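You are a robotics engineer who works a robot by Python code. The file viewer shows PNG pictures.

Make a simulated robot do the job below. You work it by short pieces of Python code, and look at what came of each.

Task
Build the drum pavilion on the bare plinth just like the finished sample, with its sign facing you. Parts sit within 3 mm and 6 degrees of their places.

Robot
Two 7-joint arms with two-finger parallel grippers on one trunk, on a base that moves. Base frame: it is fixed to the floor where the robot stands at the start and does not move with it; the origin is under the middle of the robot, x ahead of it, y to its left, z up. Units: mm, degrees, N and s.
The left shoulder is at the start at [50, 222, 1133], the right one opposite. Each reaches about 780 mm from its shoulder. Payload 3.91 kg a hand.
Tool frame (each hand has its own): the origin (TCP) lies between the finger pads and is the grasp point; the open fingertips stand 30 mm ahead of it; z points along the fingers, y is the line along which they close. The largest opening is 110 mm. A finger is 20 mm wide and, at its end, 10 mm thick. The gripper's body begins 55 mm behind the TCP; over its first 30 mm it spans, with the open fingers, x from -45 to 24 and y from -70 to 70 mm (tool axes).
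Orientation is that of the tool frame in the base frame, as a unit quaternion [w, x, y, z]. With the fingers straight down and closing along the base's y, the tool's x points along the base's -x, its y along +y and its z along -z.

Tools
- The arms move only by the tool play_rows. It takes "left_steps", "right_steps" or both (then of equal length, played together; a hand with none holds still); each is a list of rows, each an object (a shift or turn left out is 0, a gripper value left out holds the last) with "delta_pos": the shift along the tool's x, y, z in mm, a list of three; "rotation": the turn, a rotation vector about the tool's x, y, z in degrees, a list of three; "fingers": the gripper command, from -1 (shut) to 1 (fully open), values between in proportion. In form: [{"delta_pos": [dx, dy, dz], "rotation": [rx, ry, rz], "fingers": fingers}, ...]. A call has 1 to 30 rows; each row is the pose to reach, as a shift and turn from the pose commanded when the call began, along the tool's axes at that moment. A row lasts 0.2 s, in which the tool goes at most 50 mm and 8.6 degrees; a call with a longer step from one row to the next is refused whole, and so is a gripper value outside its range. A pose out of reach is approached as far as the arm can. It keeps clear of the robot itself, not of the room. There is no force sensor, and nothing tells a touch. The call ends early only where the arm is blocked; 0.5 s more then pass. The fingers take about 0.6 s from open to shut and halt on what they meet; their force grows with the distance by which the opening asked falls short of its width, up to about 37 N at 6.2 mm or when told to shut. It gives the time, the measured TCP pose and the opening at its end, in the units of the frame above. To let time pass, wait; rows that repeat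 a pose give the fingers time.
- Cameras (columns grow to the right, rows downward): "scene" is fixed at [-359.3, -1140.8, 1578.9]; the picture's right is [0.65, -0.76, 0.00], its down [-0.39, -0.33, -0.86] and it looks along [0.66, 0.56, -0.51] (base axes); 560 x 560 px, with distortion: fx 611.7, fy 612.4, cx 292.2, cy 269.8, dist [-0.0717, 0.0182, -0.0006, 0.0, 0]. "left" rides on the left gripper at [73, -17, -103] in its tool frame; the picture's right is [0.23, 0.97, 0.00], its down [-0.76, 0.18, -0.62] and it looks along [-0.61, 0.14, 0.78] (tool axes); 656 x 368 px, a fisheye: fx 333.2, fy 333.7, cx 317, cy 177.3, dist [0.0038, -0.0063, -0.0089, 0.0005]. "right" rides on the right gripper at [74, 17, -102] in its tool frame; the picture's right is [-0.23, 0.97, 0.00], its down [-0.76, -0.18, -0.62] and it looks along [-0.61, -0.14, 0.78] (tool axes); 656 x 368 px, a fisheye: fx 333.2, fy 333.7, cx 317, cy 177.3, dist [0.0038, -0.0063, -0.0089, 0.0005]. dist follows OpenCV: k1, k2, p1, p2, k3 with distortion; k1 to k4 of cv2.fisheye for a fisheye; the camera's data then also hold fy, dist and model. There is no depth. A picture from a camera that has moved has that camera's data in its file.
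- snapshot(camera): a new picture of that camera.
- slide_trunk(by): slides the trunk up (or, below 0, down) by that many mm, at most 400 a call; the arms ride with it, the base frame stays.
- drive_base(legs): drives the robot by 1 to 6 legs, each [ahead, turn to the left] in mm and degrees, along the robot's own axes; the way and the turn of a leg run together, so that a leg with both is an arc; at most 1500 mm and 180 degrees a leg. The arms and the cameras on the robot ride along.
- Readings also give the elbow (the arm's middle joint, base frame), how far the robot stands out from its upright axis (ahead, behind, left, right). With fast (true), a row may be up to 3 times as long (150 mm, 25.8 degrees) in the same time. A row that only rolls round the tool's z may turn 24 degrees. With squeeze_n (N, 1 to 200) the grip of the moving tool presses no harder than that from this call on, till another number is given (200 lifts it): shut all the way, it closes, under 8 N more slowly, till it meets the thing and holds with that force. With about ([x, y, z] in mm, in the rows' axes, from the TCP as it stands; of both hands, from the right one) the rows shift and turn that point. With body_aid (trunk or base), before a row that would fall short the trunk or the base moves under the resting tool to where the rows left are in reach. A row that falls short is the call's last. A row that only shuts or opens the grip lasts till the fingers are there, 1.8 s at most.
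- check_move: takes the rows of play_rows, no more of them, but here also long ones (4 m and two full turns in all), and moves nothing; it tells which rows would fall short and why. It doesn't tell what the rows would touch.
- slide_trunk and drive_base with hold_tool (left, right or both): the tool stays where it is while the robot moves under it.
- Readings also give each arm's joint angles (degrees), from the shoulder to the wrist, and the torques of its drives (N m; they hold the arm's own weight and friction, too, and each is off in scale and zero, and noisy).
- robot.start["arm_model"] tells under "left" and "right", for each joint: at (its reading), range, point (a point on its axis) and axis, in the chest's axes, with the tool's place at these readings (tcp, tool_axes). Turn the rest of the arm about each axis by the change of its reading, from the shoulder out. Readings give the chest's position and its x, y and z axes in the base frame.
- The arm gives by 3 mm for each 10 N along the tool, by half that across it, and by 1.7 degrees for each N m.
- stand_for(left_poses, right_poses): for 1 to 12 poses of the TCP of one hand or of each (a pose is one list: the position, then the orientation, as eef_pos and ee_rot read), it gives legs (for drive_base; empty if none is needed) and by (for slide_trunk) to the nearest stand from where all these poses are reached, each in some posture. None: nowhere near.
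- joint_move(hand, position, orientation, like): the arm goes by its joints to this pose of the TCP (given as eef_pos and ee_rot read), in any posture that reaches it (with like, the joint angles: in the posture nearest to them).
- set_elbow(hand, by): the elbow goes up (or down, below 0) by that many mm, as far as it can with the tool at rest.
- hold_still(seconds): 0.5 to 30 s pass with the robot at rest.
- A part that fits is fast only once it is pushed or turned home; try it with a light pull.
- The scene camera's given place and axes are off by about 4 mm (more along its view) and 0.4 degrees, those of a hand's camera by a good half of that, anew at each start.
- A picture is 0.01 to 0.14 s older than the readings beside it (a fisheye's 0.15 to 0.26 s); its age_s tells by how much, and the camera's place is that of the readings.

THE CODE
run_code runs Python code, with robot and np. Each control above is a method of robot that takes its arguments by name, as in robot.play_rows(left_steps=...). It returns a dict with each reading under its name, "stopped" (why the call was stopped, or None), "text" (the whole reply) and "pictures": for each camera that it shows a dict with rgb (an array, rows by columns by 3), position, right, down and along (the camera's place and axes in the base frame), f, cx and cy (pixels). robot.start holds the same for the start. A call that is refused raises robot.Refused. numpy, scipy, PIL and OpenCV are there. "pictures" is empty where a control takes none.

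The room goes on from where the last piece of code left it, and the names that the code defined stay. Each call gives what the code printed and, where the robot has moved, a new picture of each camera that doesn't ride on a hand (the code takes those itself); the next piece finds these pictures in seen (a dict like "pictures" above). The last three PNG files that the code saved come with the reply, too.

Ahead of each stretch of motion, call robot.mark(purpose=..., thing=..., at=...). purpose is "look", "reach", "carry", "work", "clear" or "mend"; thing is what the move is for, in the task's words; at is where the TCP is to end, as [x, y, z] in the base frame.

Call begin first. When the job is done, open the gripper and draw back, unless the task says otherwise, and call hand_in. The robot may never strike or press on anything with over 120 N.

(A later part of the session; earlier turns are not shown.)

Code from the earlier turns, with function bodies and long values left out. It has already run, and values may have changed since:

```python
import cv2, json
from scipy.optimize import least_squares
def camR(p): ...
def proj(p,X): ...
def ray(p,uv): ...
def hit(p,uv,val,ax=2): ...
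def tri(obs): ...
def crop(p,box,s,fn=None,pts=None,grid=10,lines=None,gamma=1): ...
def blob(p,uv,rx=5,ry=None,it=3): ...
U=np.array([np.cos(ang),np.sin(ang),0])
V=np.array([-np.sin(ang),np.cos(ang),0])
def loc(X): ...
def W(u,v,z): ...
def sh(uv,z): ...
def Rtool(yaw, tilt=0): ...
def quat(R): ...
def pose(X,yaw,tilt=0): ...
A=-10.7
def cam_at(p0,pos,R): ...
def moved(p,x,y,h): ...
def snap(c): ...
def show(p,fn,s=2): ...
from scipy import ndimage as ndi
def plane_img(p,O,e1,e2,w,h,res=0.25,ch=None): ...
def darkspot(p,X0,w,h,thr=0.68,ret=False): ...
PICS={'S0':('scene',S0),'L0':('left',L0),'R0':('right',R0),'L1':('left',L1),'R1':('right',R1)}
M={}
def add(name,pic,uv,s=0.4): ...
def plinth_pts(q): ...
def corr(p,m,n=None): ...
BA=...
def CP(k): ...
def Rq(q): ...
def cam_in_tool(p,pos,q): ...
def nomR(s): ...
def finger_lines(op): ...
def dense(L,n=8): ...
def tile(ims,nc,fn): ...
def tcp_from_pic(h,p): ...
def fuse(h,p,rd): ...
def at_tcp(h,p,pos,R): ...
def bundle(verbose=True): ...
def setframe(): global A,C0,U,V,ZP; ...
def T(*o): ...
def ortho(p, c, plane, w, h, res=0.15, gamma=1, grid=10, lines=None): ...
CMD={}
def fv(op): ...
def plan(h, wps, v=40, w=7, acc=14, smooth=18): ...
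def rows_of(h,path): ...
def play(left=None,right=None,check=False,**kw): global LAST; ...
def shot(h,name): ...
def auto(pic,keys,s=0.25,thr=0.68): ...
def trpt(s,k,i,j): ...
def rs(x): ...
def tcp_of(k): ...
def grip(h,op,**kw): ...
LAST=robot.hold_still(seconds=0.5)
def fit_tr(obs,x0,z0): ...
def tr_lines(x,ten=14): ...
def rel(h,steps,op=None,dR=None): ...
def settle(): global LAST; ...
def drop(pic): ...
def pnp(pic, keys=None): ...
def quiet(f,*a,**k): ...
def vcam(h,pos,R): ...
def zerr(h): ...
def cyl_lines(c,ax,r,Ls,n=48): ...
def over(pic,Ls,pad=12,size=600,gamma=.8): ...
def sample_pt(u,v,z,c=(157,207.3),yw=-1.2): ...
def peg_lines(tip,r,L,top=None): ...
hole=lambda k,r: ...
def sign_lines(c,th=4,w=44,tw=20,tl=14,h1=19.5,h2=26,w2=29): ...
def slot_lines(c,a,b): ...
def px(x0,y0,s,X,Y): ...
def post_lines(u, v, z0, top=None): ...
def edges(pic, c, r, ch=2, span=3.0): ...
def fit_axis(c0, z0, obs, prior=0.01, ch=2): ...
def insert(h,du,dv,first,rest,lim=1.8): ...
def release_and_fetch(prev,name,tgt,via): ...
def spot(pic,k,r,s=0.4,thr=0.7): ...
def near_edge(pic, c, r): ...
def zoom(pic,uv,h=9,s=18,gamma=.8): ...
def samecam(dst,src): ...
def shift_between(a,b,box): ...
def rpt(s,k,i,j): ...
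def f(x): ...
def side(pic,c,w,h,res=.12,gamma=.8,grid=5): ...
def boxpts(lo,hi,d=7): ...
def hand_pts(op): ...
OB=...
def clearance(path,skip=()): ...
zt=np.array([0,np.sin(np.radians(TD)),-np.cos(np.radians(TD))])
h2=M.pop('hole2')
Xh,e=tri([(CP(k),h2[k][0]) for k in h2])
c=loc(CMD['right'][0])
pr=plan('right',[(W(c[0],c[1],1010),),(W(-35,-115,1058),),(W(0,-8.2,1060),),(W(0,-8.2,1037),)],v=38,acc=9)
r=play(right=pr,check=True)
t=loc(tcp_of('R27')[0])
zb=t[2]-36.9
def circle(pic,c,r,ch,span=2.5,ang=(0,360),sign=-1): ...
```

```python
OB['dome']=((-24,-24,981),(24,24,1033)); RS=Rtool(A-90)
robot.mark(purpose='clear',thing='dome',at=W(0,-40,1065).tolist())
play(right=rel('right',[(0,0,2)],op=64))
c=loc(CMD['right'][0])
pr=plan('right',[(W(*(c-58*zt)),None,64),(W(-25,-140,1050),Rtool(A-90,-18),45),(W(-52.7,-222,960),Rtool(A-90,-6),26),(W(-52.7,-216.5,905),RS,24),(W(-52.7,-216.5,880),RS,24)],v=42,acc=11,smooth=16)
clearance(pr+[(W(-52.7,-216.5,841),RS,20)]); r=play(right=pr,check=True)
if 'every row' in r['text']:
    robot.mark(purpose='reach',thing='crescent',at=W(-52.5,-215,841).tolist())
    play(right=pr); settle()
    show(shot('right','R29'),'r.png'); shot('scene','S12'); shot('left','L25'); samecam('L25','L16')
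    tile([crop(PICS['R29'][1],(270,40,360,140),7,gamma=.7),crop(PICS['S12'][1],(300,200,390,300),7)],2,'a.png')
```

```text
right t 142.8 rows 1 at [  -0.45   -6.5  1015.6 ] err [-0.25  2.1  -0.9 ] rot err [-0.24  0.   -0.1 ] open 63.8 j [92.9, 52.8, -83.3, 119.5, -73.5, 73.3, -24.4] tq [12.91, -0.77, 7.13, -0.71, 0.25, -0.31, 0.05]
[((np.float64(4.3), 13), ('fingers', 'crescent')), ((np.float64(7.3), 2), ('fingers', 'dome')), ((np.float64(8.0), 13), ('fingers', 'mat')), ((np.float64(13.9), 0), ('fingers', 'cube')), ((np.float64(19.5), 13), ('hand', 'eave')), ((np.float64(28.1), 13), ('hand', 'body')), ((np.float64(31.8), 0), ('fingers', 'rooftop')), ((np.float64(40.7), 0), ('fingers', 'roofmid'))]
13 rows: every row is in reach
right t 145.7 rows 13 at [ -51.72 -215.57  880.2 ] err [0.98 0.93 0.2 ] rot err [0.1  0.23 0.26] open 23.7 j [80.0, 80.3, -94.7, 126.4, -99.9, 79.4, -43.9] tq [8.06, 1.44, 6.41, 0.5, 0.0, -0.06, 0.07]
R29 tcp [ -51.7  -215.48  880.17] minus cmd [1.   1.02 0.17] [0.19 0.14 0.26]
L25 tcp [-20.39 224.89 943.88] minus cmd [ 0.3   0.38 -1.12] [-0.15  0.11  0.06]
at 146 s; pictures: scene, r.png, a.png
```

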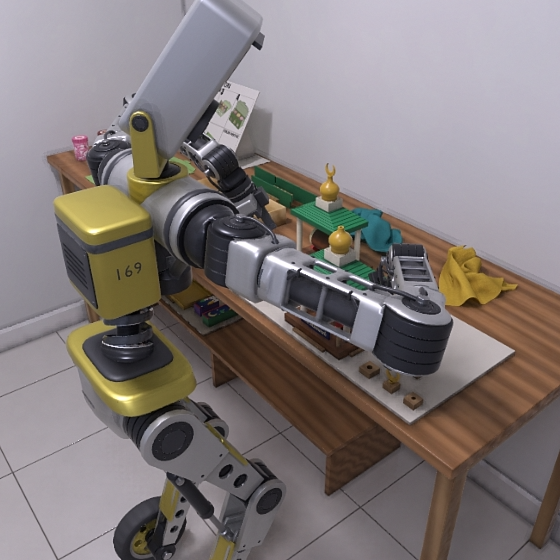

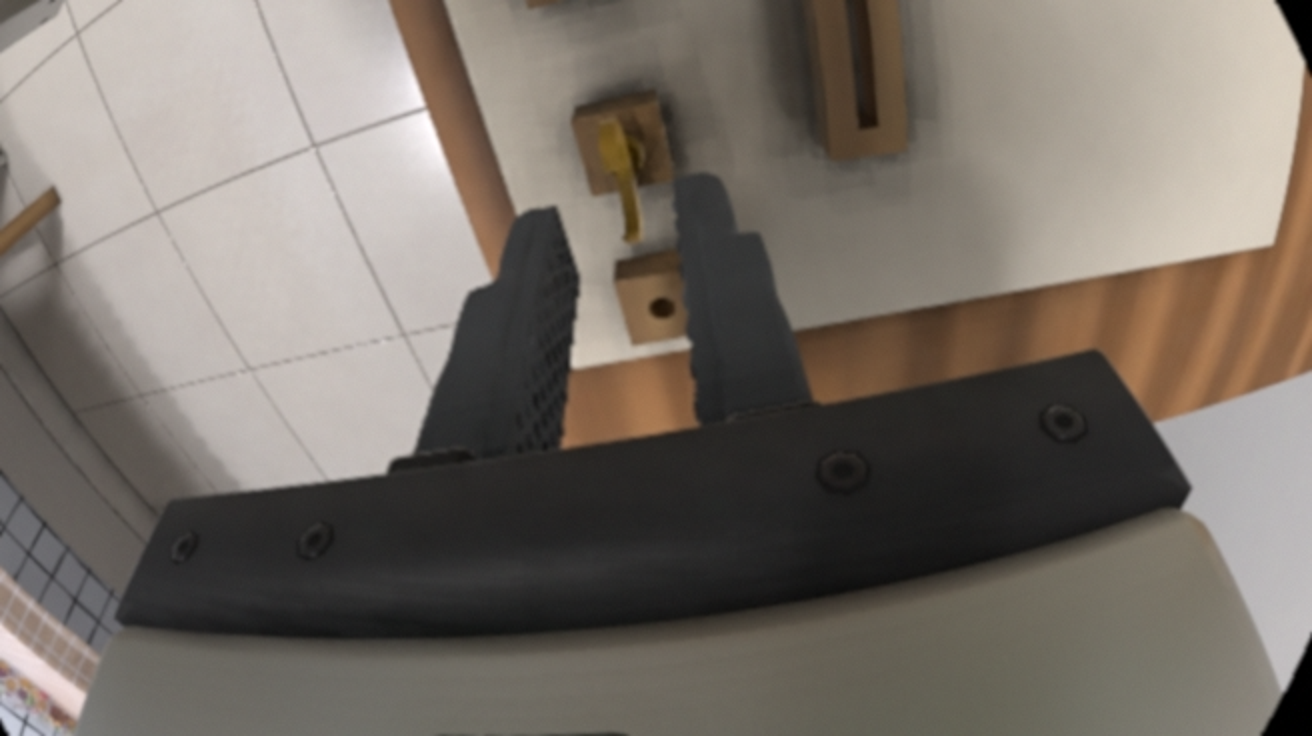

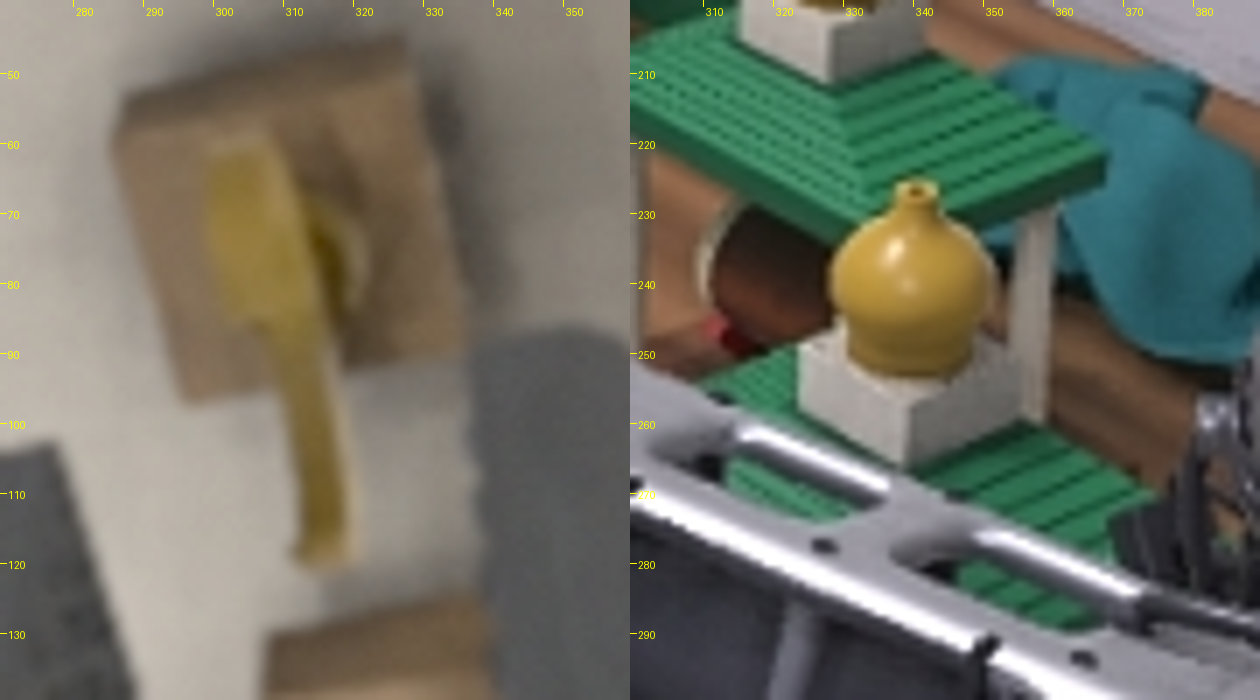

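```python
spot('R29','beabase',8); t=loc(pnp('R29'))
def cres_lines(c,Ro=15.5,zc=20.7,Ri=11,zi=26,th=4.4,peg=True,yaw=0):
    # c: underside of the collar
    Ls=[]; d=zi-zc; hz=(Ro**2-Ri**2+d*d)/(2*d); a0=np.arccos(hz/Ro); b0=np.arccos((hz-d)/Ri)
    a=np.linspace(a0,2*np.pi-a0,40); b=np.linspace(2*np.pi-b0,b0,30)
    pr=np.r_[np.c_[Ro*np.sin(a),zc+Ro*np.cos(a)],np.c_[Ri*np.sin(b),zi+Ri*np.cos(b)]]
    for s in(-1,1): Ls.append(np.array([W(*(np.array(c)+[s*th/2,y,z])) for y,z in pr]))
    Ls+=cyl_lines(c,(0,0,1),5,[0,4])
    if peg: Ls+=cyl_lines(c,(0,0,1),2.3,[-10])
    return Ls
cc=np.array([-52.5,-215.2,802.5])
Ls=cres_lines(cc,peg=False)
tile([over(k,Ls,pad=5,size=450,gamma=.6) for k in('R29','R8','R4','R25','R6','S0')],3,'a.png')
ortho(CP('R29'),(-52.5,-215,802.5),'uv',40,40,.07,grid=2,gamma=.6).save('b.png')
```

```text
R29 beabase [330.92 153.47] off [-0.51  0.68 -0.  ] dia 8.0
R29 pnp tcp [ -51.19 -215.94  880.43] minus cmd [1.51 0.56 0.43] res 0.1
at 146 s; pictures: a.png, b.png
```

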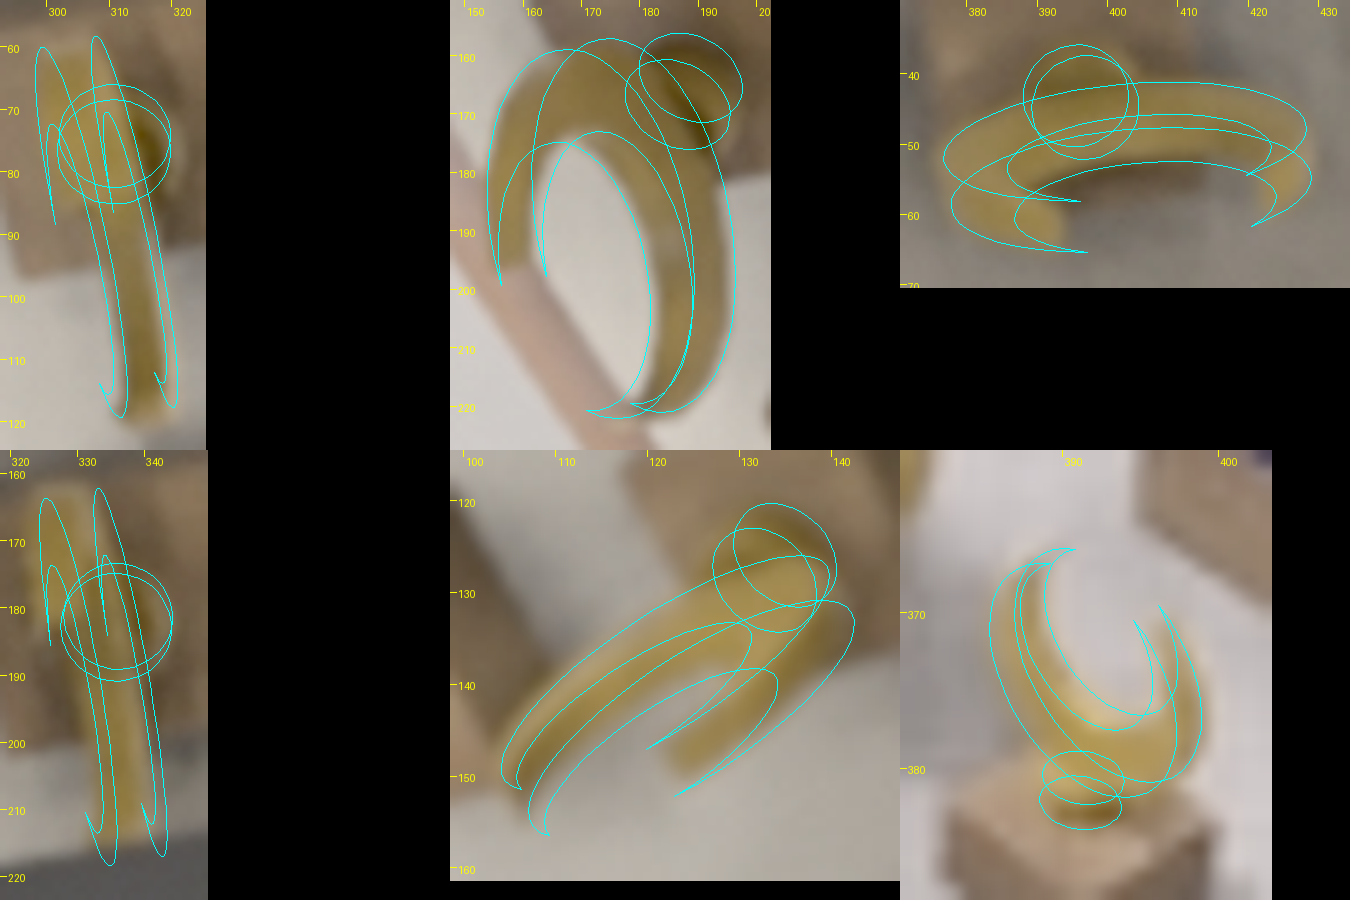

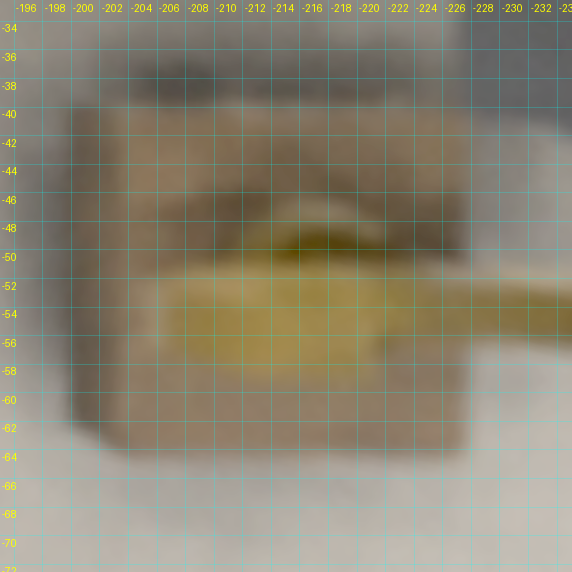

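```python
c=loc(CMD['right'][0]); tgt=W(c[0]-0.6,c[1]+0.2,841)
play(right=plan('right',[(tgt,RS,16)],v=18,acc=9)+[(tgt,RS,0)],squeeze_n=20); settle()
shot('right','R30'); crop(PICS['R30'][1],(255,55,375,215),6,'a.png',gamma=.6)
ortho(CP('R30'),(-52.5,-215,802.5),'uv',40,40,.07,grid=2,gamma=.6).save('b.png')
```

```text
right t 148.6 rows 5 at [ -53.24 -215.04  839.1 ] err [ 0.06  1.26 -1.9 ] rot err [ 0.25  0.06 -0.23] open 3.8 j [74.9, 78.4, -97.3, 124.1, -105.2, 73.6, -42.5] tq [8.08, 2.16, 6.1, 0.74, 0.06, -0.01, 0.05]
R30 tcp [ -52.88 -215.29  839.46] minus cmd [ 0.42  1.01 -1.54] [ 0.21  0.05 -0.24]
at 149 s; pictures: scene, a.png, b.png
```

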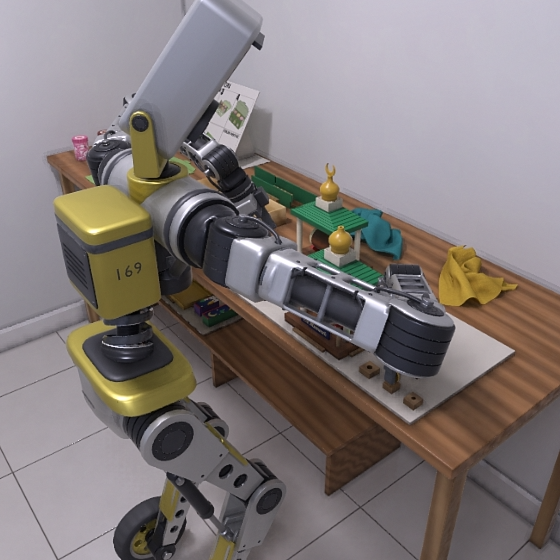

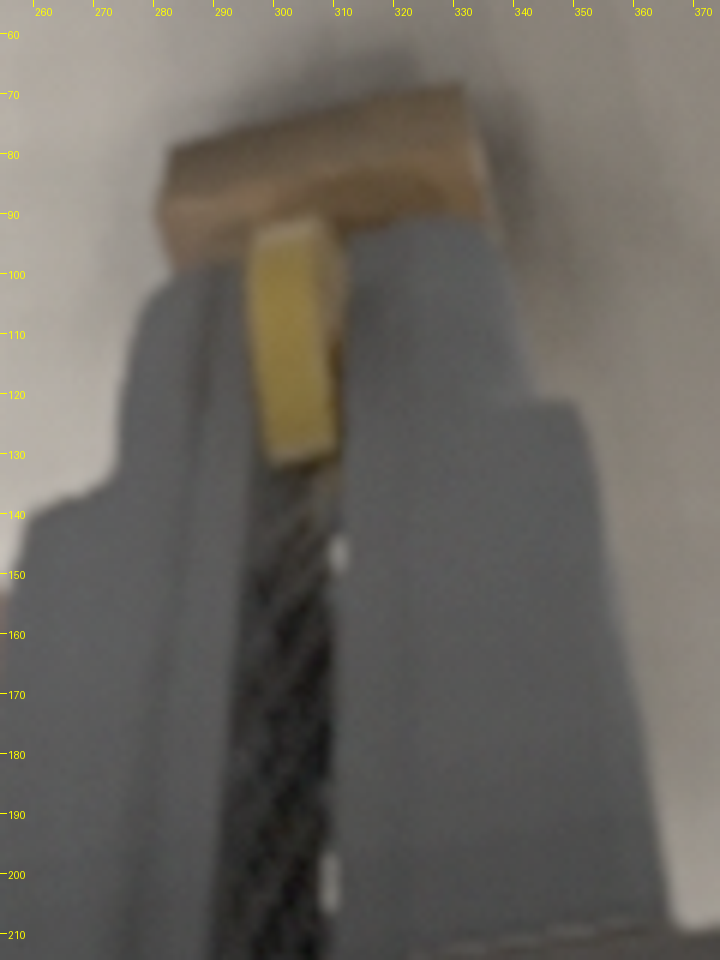

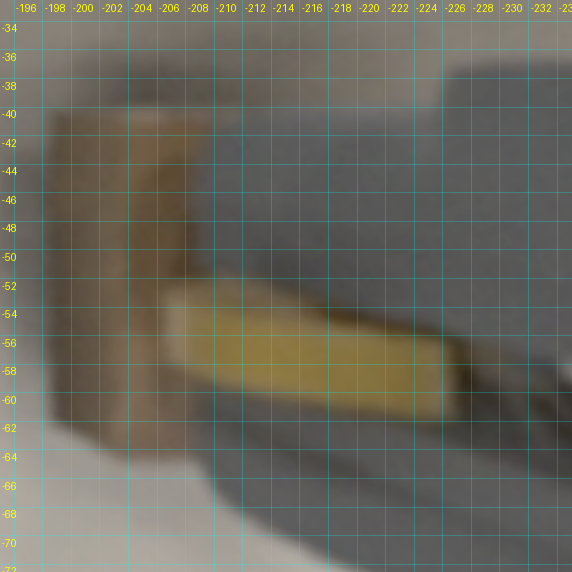

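```python
c=loc(CMD['right'][0])
pr=plan('right',[(W(c[0],c[1],960),),(W(-40,-185,1075),),(W(-15,-80,1118),),(W(0.2,-1.2,1118),),(W(0.2,-1.2,1095),)],v=40,acc=9)
clearance(pr,skip=('crescent',)); r=play(right=pr,check=True)
if 'every row' in r['text']:
    robot.mark(purpose='carry',thing='crescent',at=W(1,0,1070).tolist())
    play(right=pr); settle()
    show(shot('right','R31'),'r.png'); shot('left','L26'); shot('scene','S13'); samecam('L26','L16')
    tile([crop(PICS['R31'][1],(265,40,355,150),6),crop(PICS['S13'][1],(315,195,365,255),11)],2,'a.png')
    crop(PICS['L26'][1],(0,230,100,368),6,'l.png')
```

```text
[((np.float64(14.1), 0), ('fingers', 'mat')), ((np.float64(19.3), 0), ('hand', 'eave')), ((np.float64(29.9), 0), ('hand', 'body')), ((np.float64(32.0), 15), ('fingers', 'dome')), ((np.float64(44.3), 1), ('hand', 'roofmid')), ((np.float64(66.2), 0), ('hand', 'beater')), ((np.float64(68.3), 1), ('hand', 'rooftop')), ((np.float64(80.3), 4), ('hand', 'dome'))]
16 rows: every row is in reach
right t 152.6 rows 16 at [   0.71   -0.79 1092.7 ] err [ 0.51  0.41 -2.3 ] rot err [ 0.16 -0.02 -0.23] open 3.8 j [109.5, 34.1, -84.5, 108.2, -69.1, 100.1, -13.8] tq [13.4, 0.06, 6.83, -1.42, -0.02, -0.07, 0.0]
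R31 tcp [   1.34   -0.24 1093.81] minus cmd [ 1.14  0.96 -1.19] [ 0.17  0.09 -0.11]
L26 tcp [-20.4  224.94 943.87] minus cmd [ 0.29  0.44 -1.13] [-0.15  0.11  0.06]
at 153 s; pictures: scene, r.png, a.png, l.png
```

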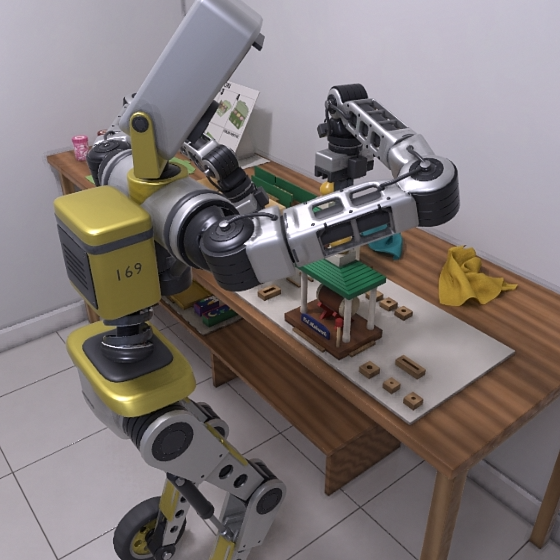

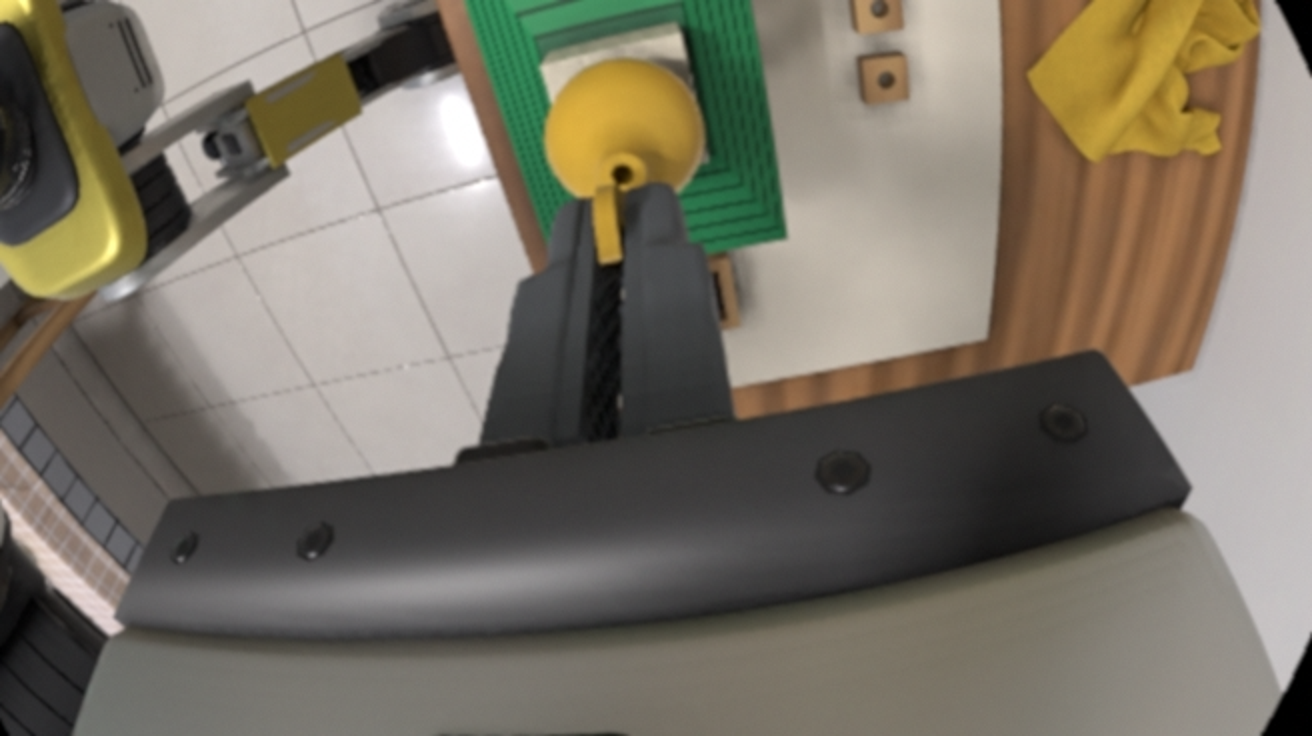

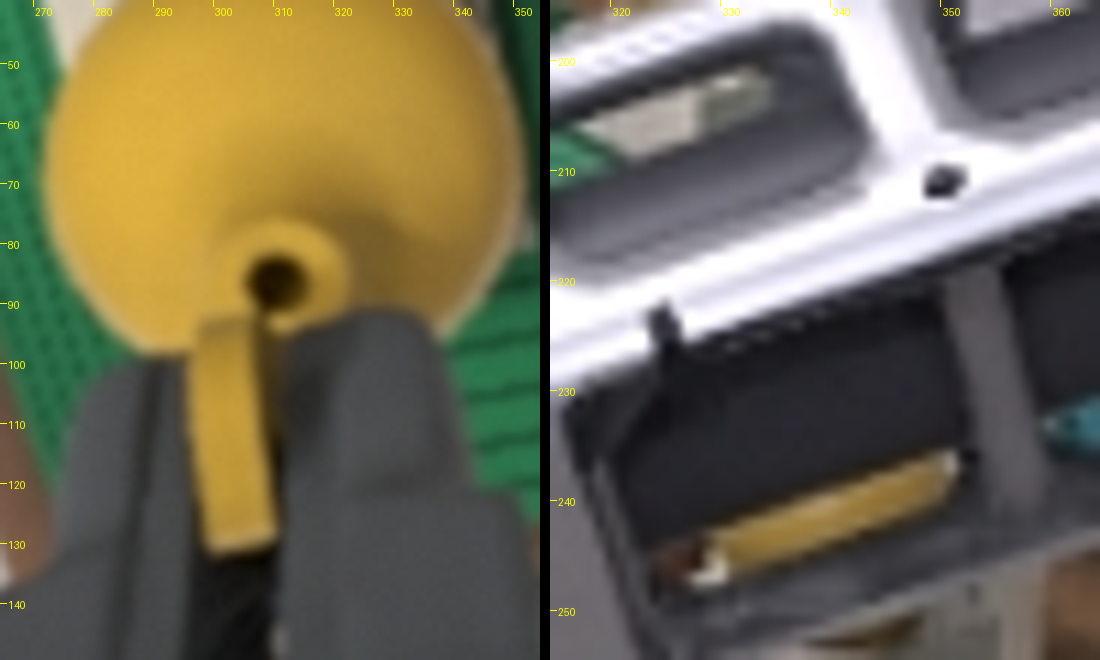

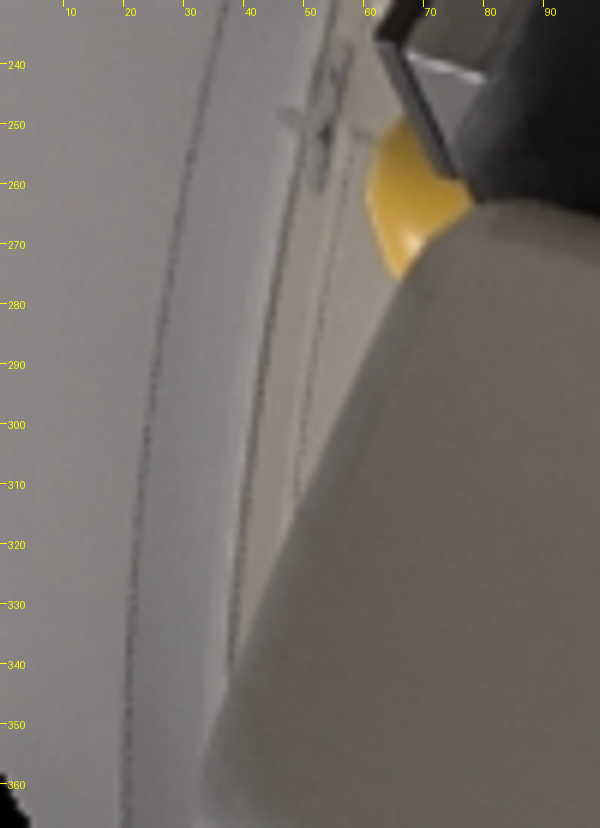

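```python
print('slip',shift_between('R30','R31',(294,112,311,136)))
h0=loc(hit(CP('R31'),(310.4,86.3),1032.8)[0]); x=circle('R31',h0,2.7,(1,0,0),span=1.4,sign=1); x2=circle('R31',h0,6,(1,1,0),span=1.2,ang=(-20,70))
t,R=tcp_of('R31'); print('tcp',loc(t),'cmd',loc(CMD['right'][0]))
t0,R0_=tcp_of('R30'); pin=R0_.inv().apply(W(-52.55,-215.5,792.5)-t0); print('pin in tool',pin); print('pin now',loc(t+R.apply(pin)))
tile([ortho(CP('R31'),(0,0,980.9),'uv',64,64,.1,grid=5),ortho(CP('R31'),(50,-85,936),'uv',24,24,.05,grid=2)],2,'a.png')
Ls=cres_lines(loc(t+R.apply(pin))+[0,0,10],Ro=15.5,th=4.2); over('R31',Ls,size=900,gamma=.7).save('b.png')
```

```text
slip (array([-0.18,  0.98], dtype=float32), 0.9771657819776203)
R31 circle [ 0.23 -0.07  2.61] res 0.06
R31 circle [0.96 0.14 5.43] res 0.05
tcp [   1.34   -0.24 1093.81] cmd [   0.2   -1.2 1095. ]
pin in tool [-0.38  0.41 46.96]
pin now [   1.65   -0.49 1046.85]
at 153 s; pictures: a.png, b.png
```

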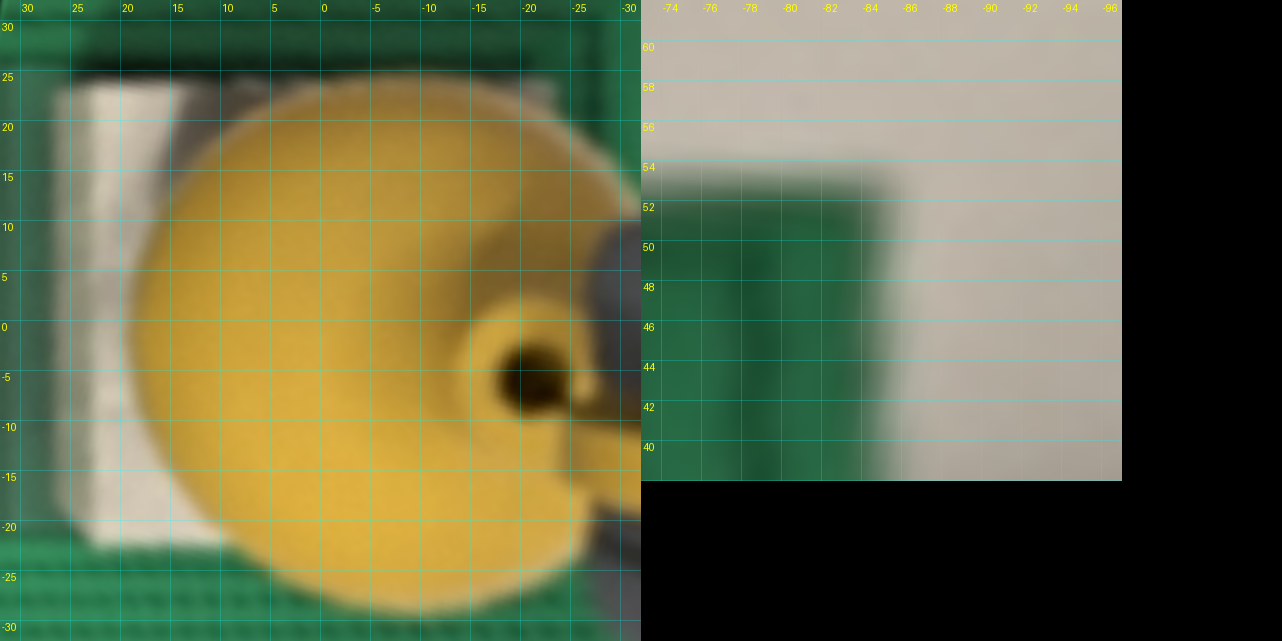

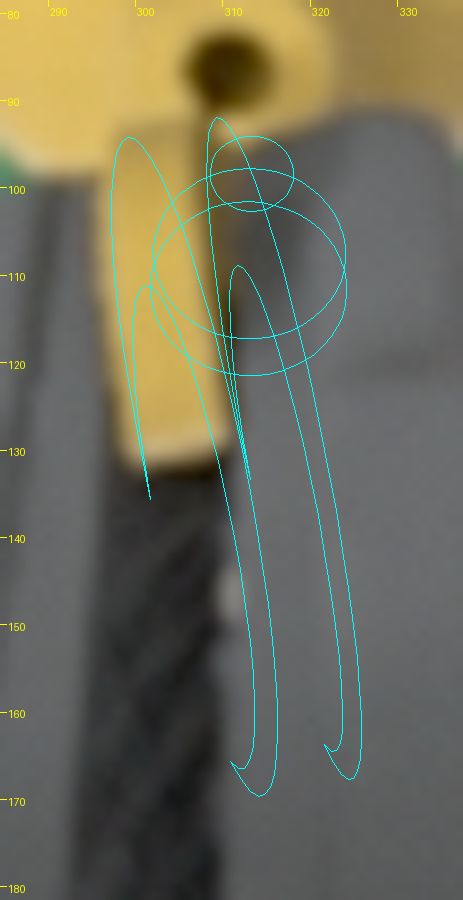

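```python
play(right=rel('right',[(-.6,.25,-3),(-.6,.25,-7),(-.6,.25,-10)])); settle()
shot('right','R32')
def align(ref,new,z,c,w,h,mask=None):
    a,_=plane_img(CP(ref),W(*c,z),-V,-U,w,h,.2); b,_=plane_img(CP(new),W(*c,z),-V,-U,w,h,.2)
    g=lambda im:cv2.GaussianBlur(im[...,0].astype(np.float32),(0,0),2)
    wm=np.eye(2,3,dtype=np.float32); cc,wm=cv2.findTransformECC(g(a),g(b),wm,cv2.MOTION_TRANSLATION)
    return np.array([-wm[1,2],-wm[0,2]])*.2,round(cc,3)
print('block corners moved by',align('R31','R32',980.9,(21,21),10,10),align('R31','R32',980.9,(-21,21),10,10),'eave corner',align('R31','R32',936,(50,-82),20,20))
t,R=tcp_of('R32'); print('pin',loc(t+R.apply([-0.4,0,47])))
tile([ortho(CP('R32'),(0,0,980.9),'uv',64,64,.1,grid=5),ortho(CP('R32'),(0,0,1032.8),'uv',24,24,.04,grid=2)],2,'a.png')
```

```text
right t 154.1 rows 3 at [   0.24    1.16 1083.9 ] err [ 0.64  2.11 -1.1 ] rot err [ 0.16 -0.02 -0.07] open 3.8 j [108.6, 34.3, -84.9, 109.4, -70.1, 99.1, -13.2] tq [13.06, 0.05, 6.64, -1.48, 0.02, -0.04, 0.03]
R32 tcp [   0.36    0.7  1084.86] minus cmd [ 0.76  1.65 -0.14] [ 0.17  0.1  -0.14]
block corners moved by (array([ 0.39, -0.12], dtype=float32), 0.998) (array([ 0.22, -0.09], dtype=float32), 0.994) eave corner (array([ 0.39, -0.57], dtype=float32), 0.999)
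pin [   0.26    0.42 1037.86]
at 155 s; pictures: scene, a.png
```

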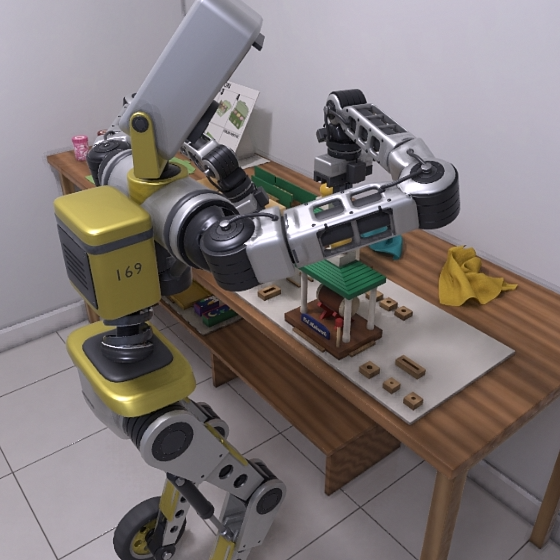

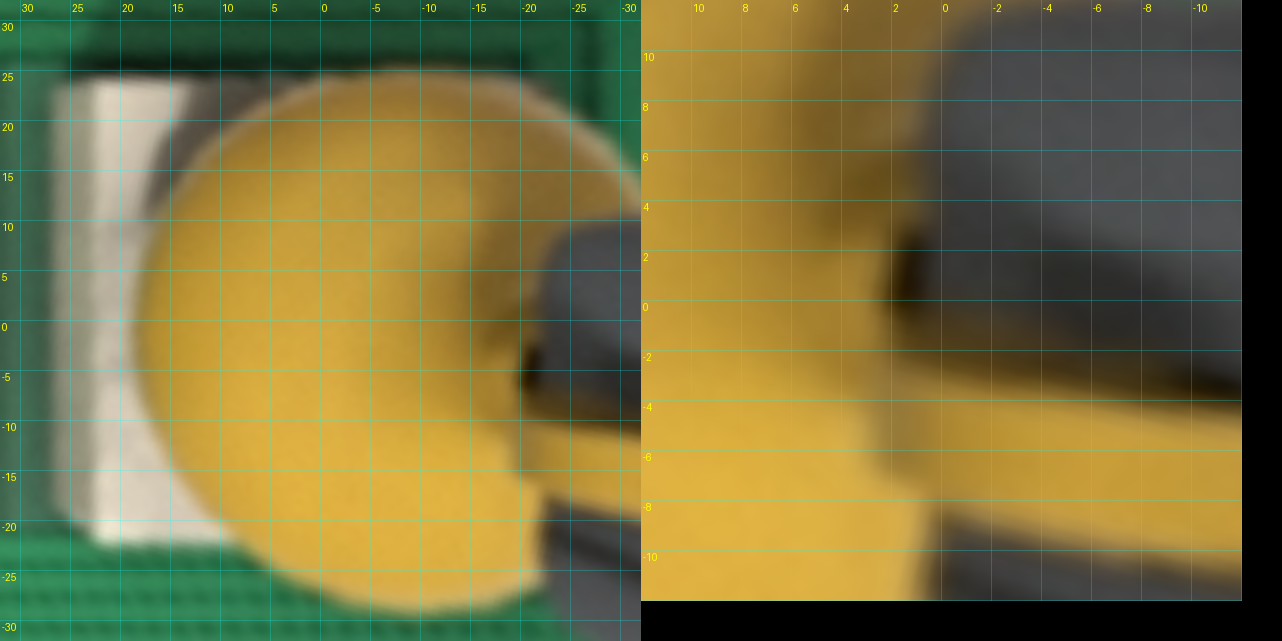

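```python
play(right=rel('right',[(.3,-.4,-1.5),(.3,-.4,-3.5),(.3,-.4,-5.5),(.3,-.4,-8)]))
tq=LAST['right_joint torques']
if zerr('right')<1.2 and tq[0]>11.3 and tq[2]>5.5: play(right=rel('right',[(0,0,-3),(0,0,-6),(0,0,-8)]))
else: print('RESISTANCE')
settle(); shot('right','R33')
print('collar z',loc(tcp_of('R33')[0])[2]-37,'slip',shift_between('R32','R33',(294,112,311,136)))
tile([crop(PICS[k][1],(255,30,375,160),5) for k in('R32','R33')],2,'a.png')
```

```text
right t 155.9 rows 4 at [  -0.12   -0.13 1076.1 ] err [-0.02  1.22 -0.9 ] rot err [ 0.18  0.15 -0.07] open 3.8 j [107.6, 34.8, -85.5, 110.2, -71.1, 98.3, -13.2] tq [13.49, -0.26, 6.8, -1.47, 0.02, 0.01, 0.03]
right t 156.9 rows 3 at [   0.27   -0.06 1071.1 ] err [0.37 1.29 2.1 ] rot err [ 0.15 -0.18 -0.23] open 3.8 j [107.1, 34.9, -85.7, 110.7, -71.8, 97.8, -13.0] tq [11.33, -0.51, 5.02, -1.27, 0.13, 0.02, -0.01]
R33 tcp [   0.84    0.15 1071.28] minus cmd [0.94 1.5  2.28] [ 0.17 -0.19 -0.22]
collar z 1034.2813075695212 slip (array([0.01, 0.02], dtype=float32), 0.9998378680868342)
at 157 s; pictures: scene, a.png
```

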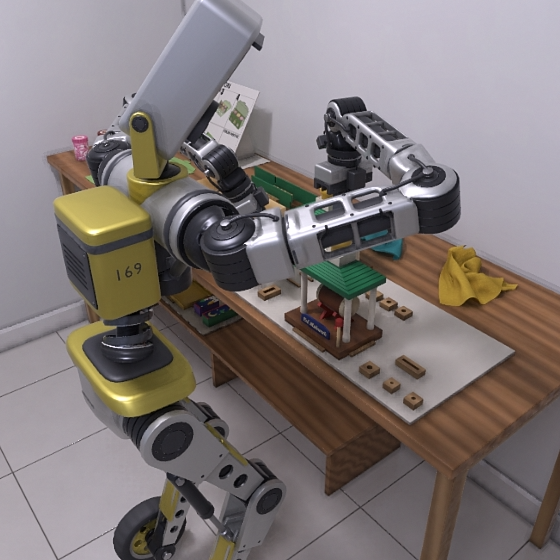

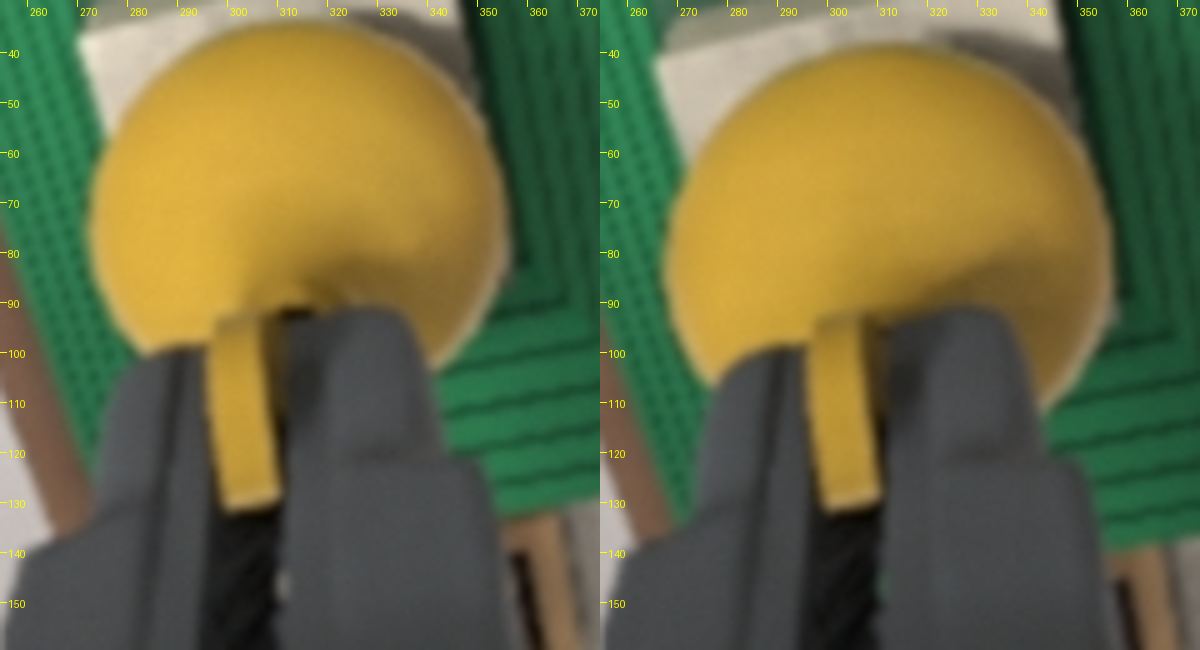

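```python
robot.mark(purpose='clear',thing='crescent',at=W(-70,-250,990).tolist())
play(right=rel('right',[(0,0,1.5)],op=26))
c=loc(CMD['right'][0])
play(right=plan('right',[(W(c[0],c[1],1118),RS,40)],v=22,acc=10)); settle()
shot('right','R34')
Ls=cres_lines(np.array([0.5,0,1032.8]),th=4.2,peg=False)
tile([crop(PICS['R34'][1],(255,15,375,140),5),over('R34',Ls,pad=15,size=625,gamma=1)],2,'a.png')
```

```text
right t 157.9 rows 1 at [  -0.42   -0.19 1069.8 ] err [-0.32  1.16 -0.7 ] rot err [ 0.07 -0.09 -0.07] open 25.7 j [107.0, 34.9, -85.8, 110.8, -71.9, 97.7, -12.9] tq [13.87, -0.09, 7.01, -1.6, 0.1, 0.0, 0.03]
right t 159.5 rows 5 at [  -0.28   -1.99 1117.3 ] err [-0.18 -0.64 -0.7 ] rot err [-0.22  0.26  0.09] open 42.5 j [111.3, 33.2, -82.4, 105.7, -66.9, 103.2, -14.4] tq [13.77, -0.95, 6.56, -1.73, 0.04, -0.02, 0.06]
R34 tcp [   0.2    -1.2  1117.96] minus cmd [ 0.3   0.15 -0.04] [-0.2   0.23  0.08]
at 160 s; pictures: scene, a.png
```

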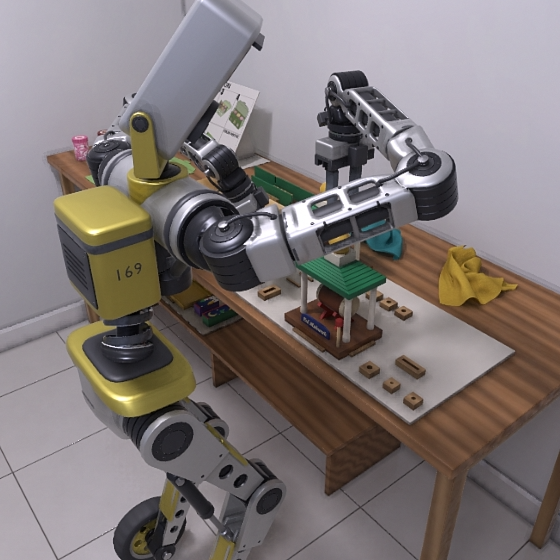

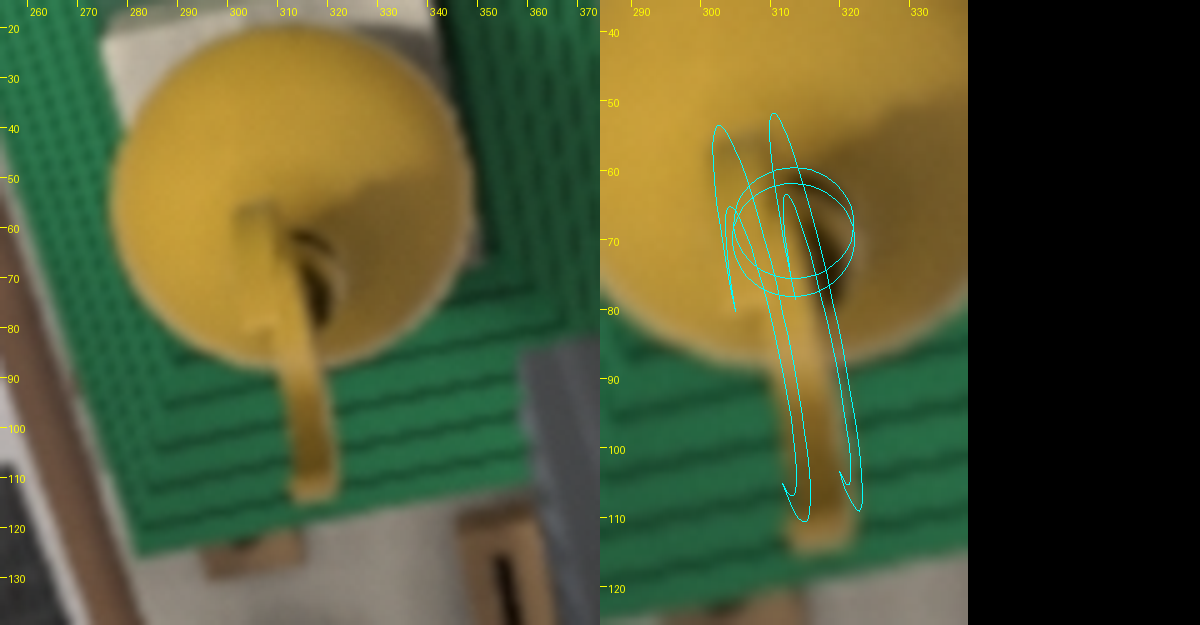

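```python
OB['top']=((-6,-17,1033),(6,17,1072)); OB.pop('crescent')
pr=plan('right',[(W(-25,-150,1115),RS,80),(W(-70,-265,1030),RS,110),(W(-80,-280,945),RS,110)],v=42,acc=11,smooth=25)
clearance(pr); r=play(right=pr,check=True)
if 'every row' in r['text']:
    robot.mark(purpose='clear',thing='finished pavilion',at=W(-80,-280,945).tolist())
    play(right=pr); settle()
    shot('scene','S14'); shot('left','L27'); samecam('L27','L16')
    crop(PICS['S14'][1],(280,150,400,300),7,'a.png')
    tile([ortho(CP('S14'),(0.5,0,1025),'vz',70,110,.16,grid=5),ortho(CP('S14'),(157.5,207.3,1025),'vz',70,110,.16,grid=5)],2,'b.png')
```

```text
[((np.float64(20.3), 1), ('fingers', 'top')), ((np.float64(54.5), 1), ('fingers', 'dome')), ((np.float64(100.5), 1), ('hand', 'top')), ((np.float64(106.5), 1), ('fingers', 'cube')), ((np.float64(112.0), 12), ('fingers', 'mat')), ((np.float64(123.2), 12), ('hand', 'eave')), ((np.float64(127.3), 2), ('fingers', 'rooftop')), ((np.float64(135.6), 12), ('hand', 'roofmid'))]
13 rows: every row is in reach
right t 163.1 rows 13 at [ -80.8  -279.54  942.1 ] err [-0.8   0.46 -2.9 ] rot err [0.05 0.48 0.09] open 109.7 j [88.8, 95.0, -90.1, 127.6, -90.6, 89.2, -58.3] tq [4.88, 0.57, 6.2, -0.21, -0.02, -0.07, 0.0]
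L27 tcp [-20.44 224.87 943.87] minus cmd [ 0.24  0.37 -1.13] [-0.1   0.08  0.07]
at 164 s; pictures: scene, a.png, b.png
```

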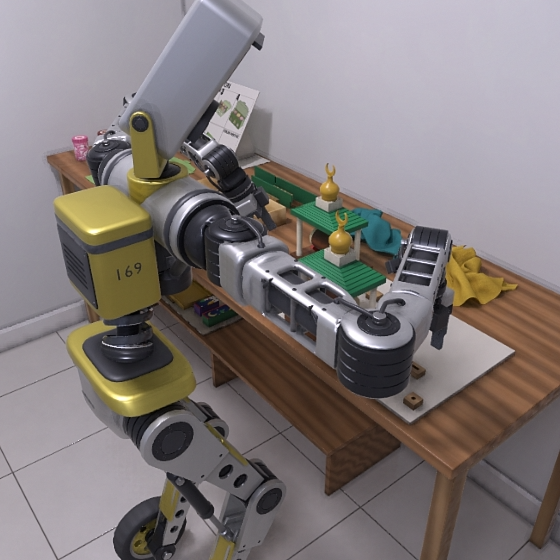

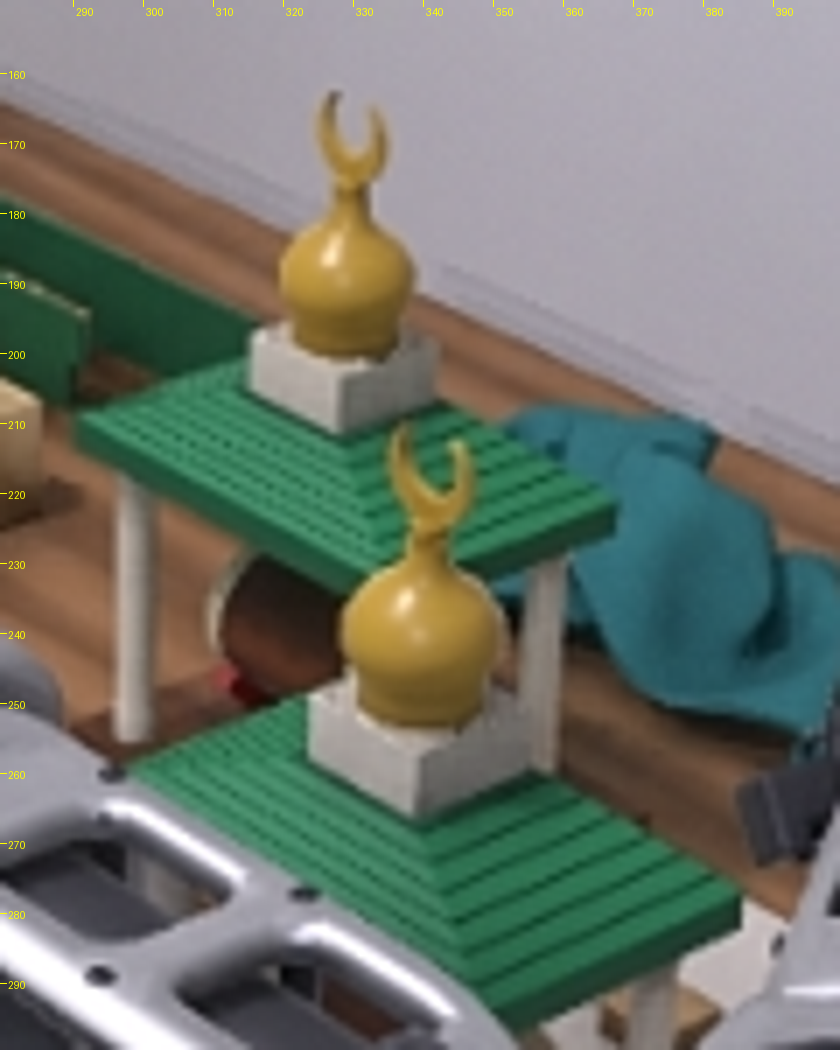

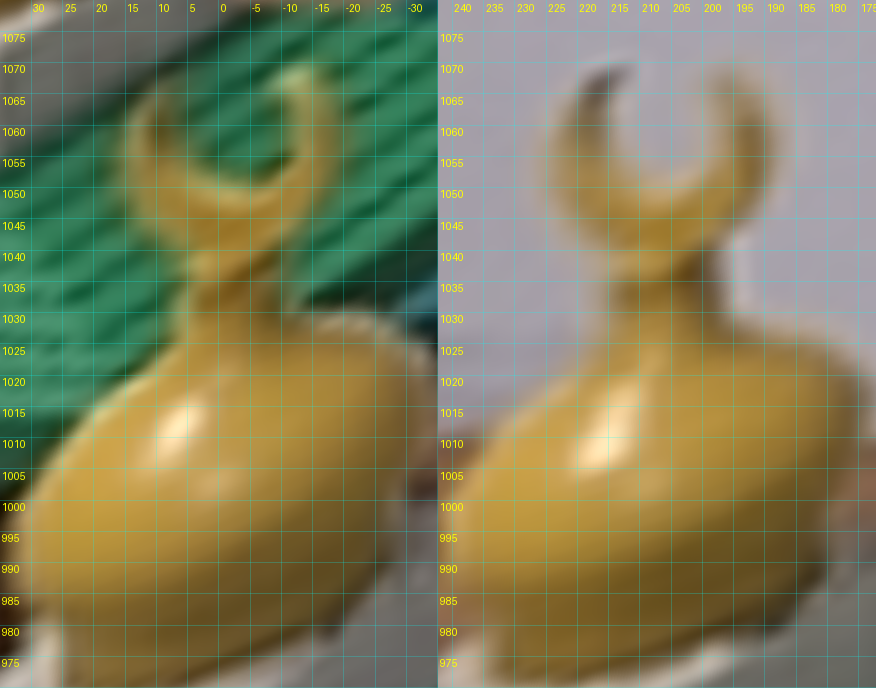

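```python
Ls=cyl_lines((0,0,861.5),(0,1,0),24.8,[-42,42])+sign_lines(np.array([-61.9,0,809.3]),th=3.8,w=45,h1=18,h2=24,tl=0)+cyl_lines((-62,-72.1,874),(0,0,1),7,[0,-14])
for sv in(-24.1,24.1): Ls+=tr_lines(np.r_[0,sv,ZP,0,0,0],0)
for su in(-36,36):
    for sv in(-68.1,68.1): Ls+=cyl_lines((su,sv,ZP),(0,0,1),8,[0])+cyl_lines((su,sv,ZP+95),(0,0,1),7,[0])
for z in(923.7,936): Ls.append(np.array([W(a,b,z) for a,b in dense([(-52.7,-85),(-52.7,85),(52.7,85),(52.7,-85),(-52.7,-85)])]))
over('L27',Ls,pad=8,size=1100,gamma=.65).save('a.png')
tile([over('S13',Ls,pad=6,size=750,gamma=.7),over('R15',cyl_lines((0,0,861.5),(0,1,0),24.8,[-42,-33,33,42]),pad=30,size=700)],2,'b.png')
tile([crop(PICS['S0'][1],(40,60,560,440),1.45,grid=0),crop(PICS['S13'][1],(40,60,560,440),1.45,grid=0)],2,'c.png')
```

```text
at 164 s; pictures: a.png, b.png, c.png
```

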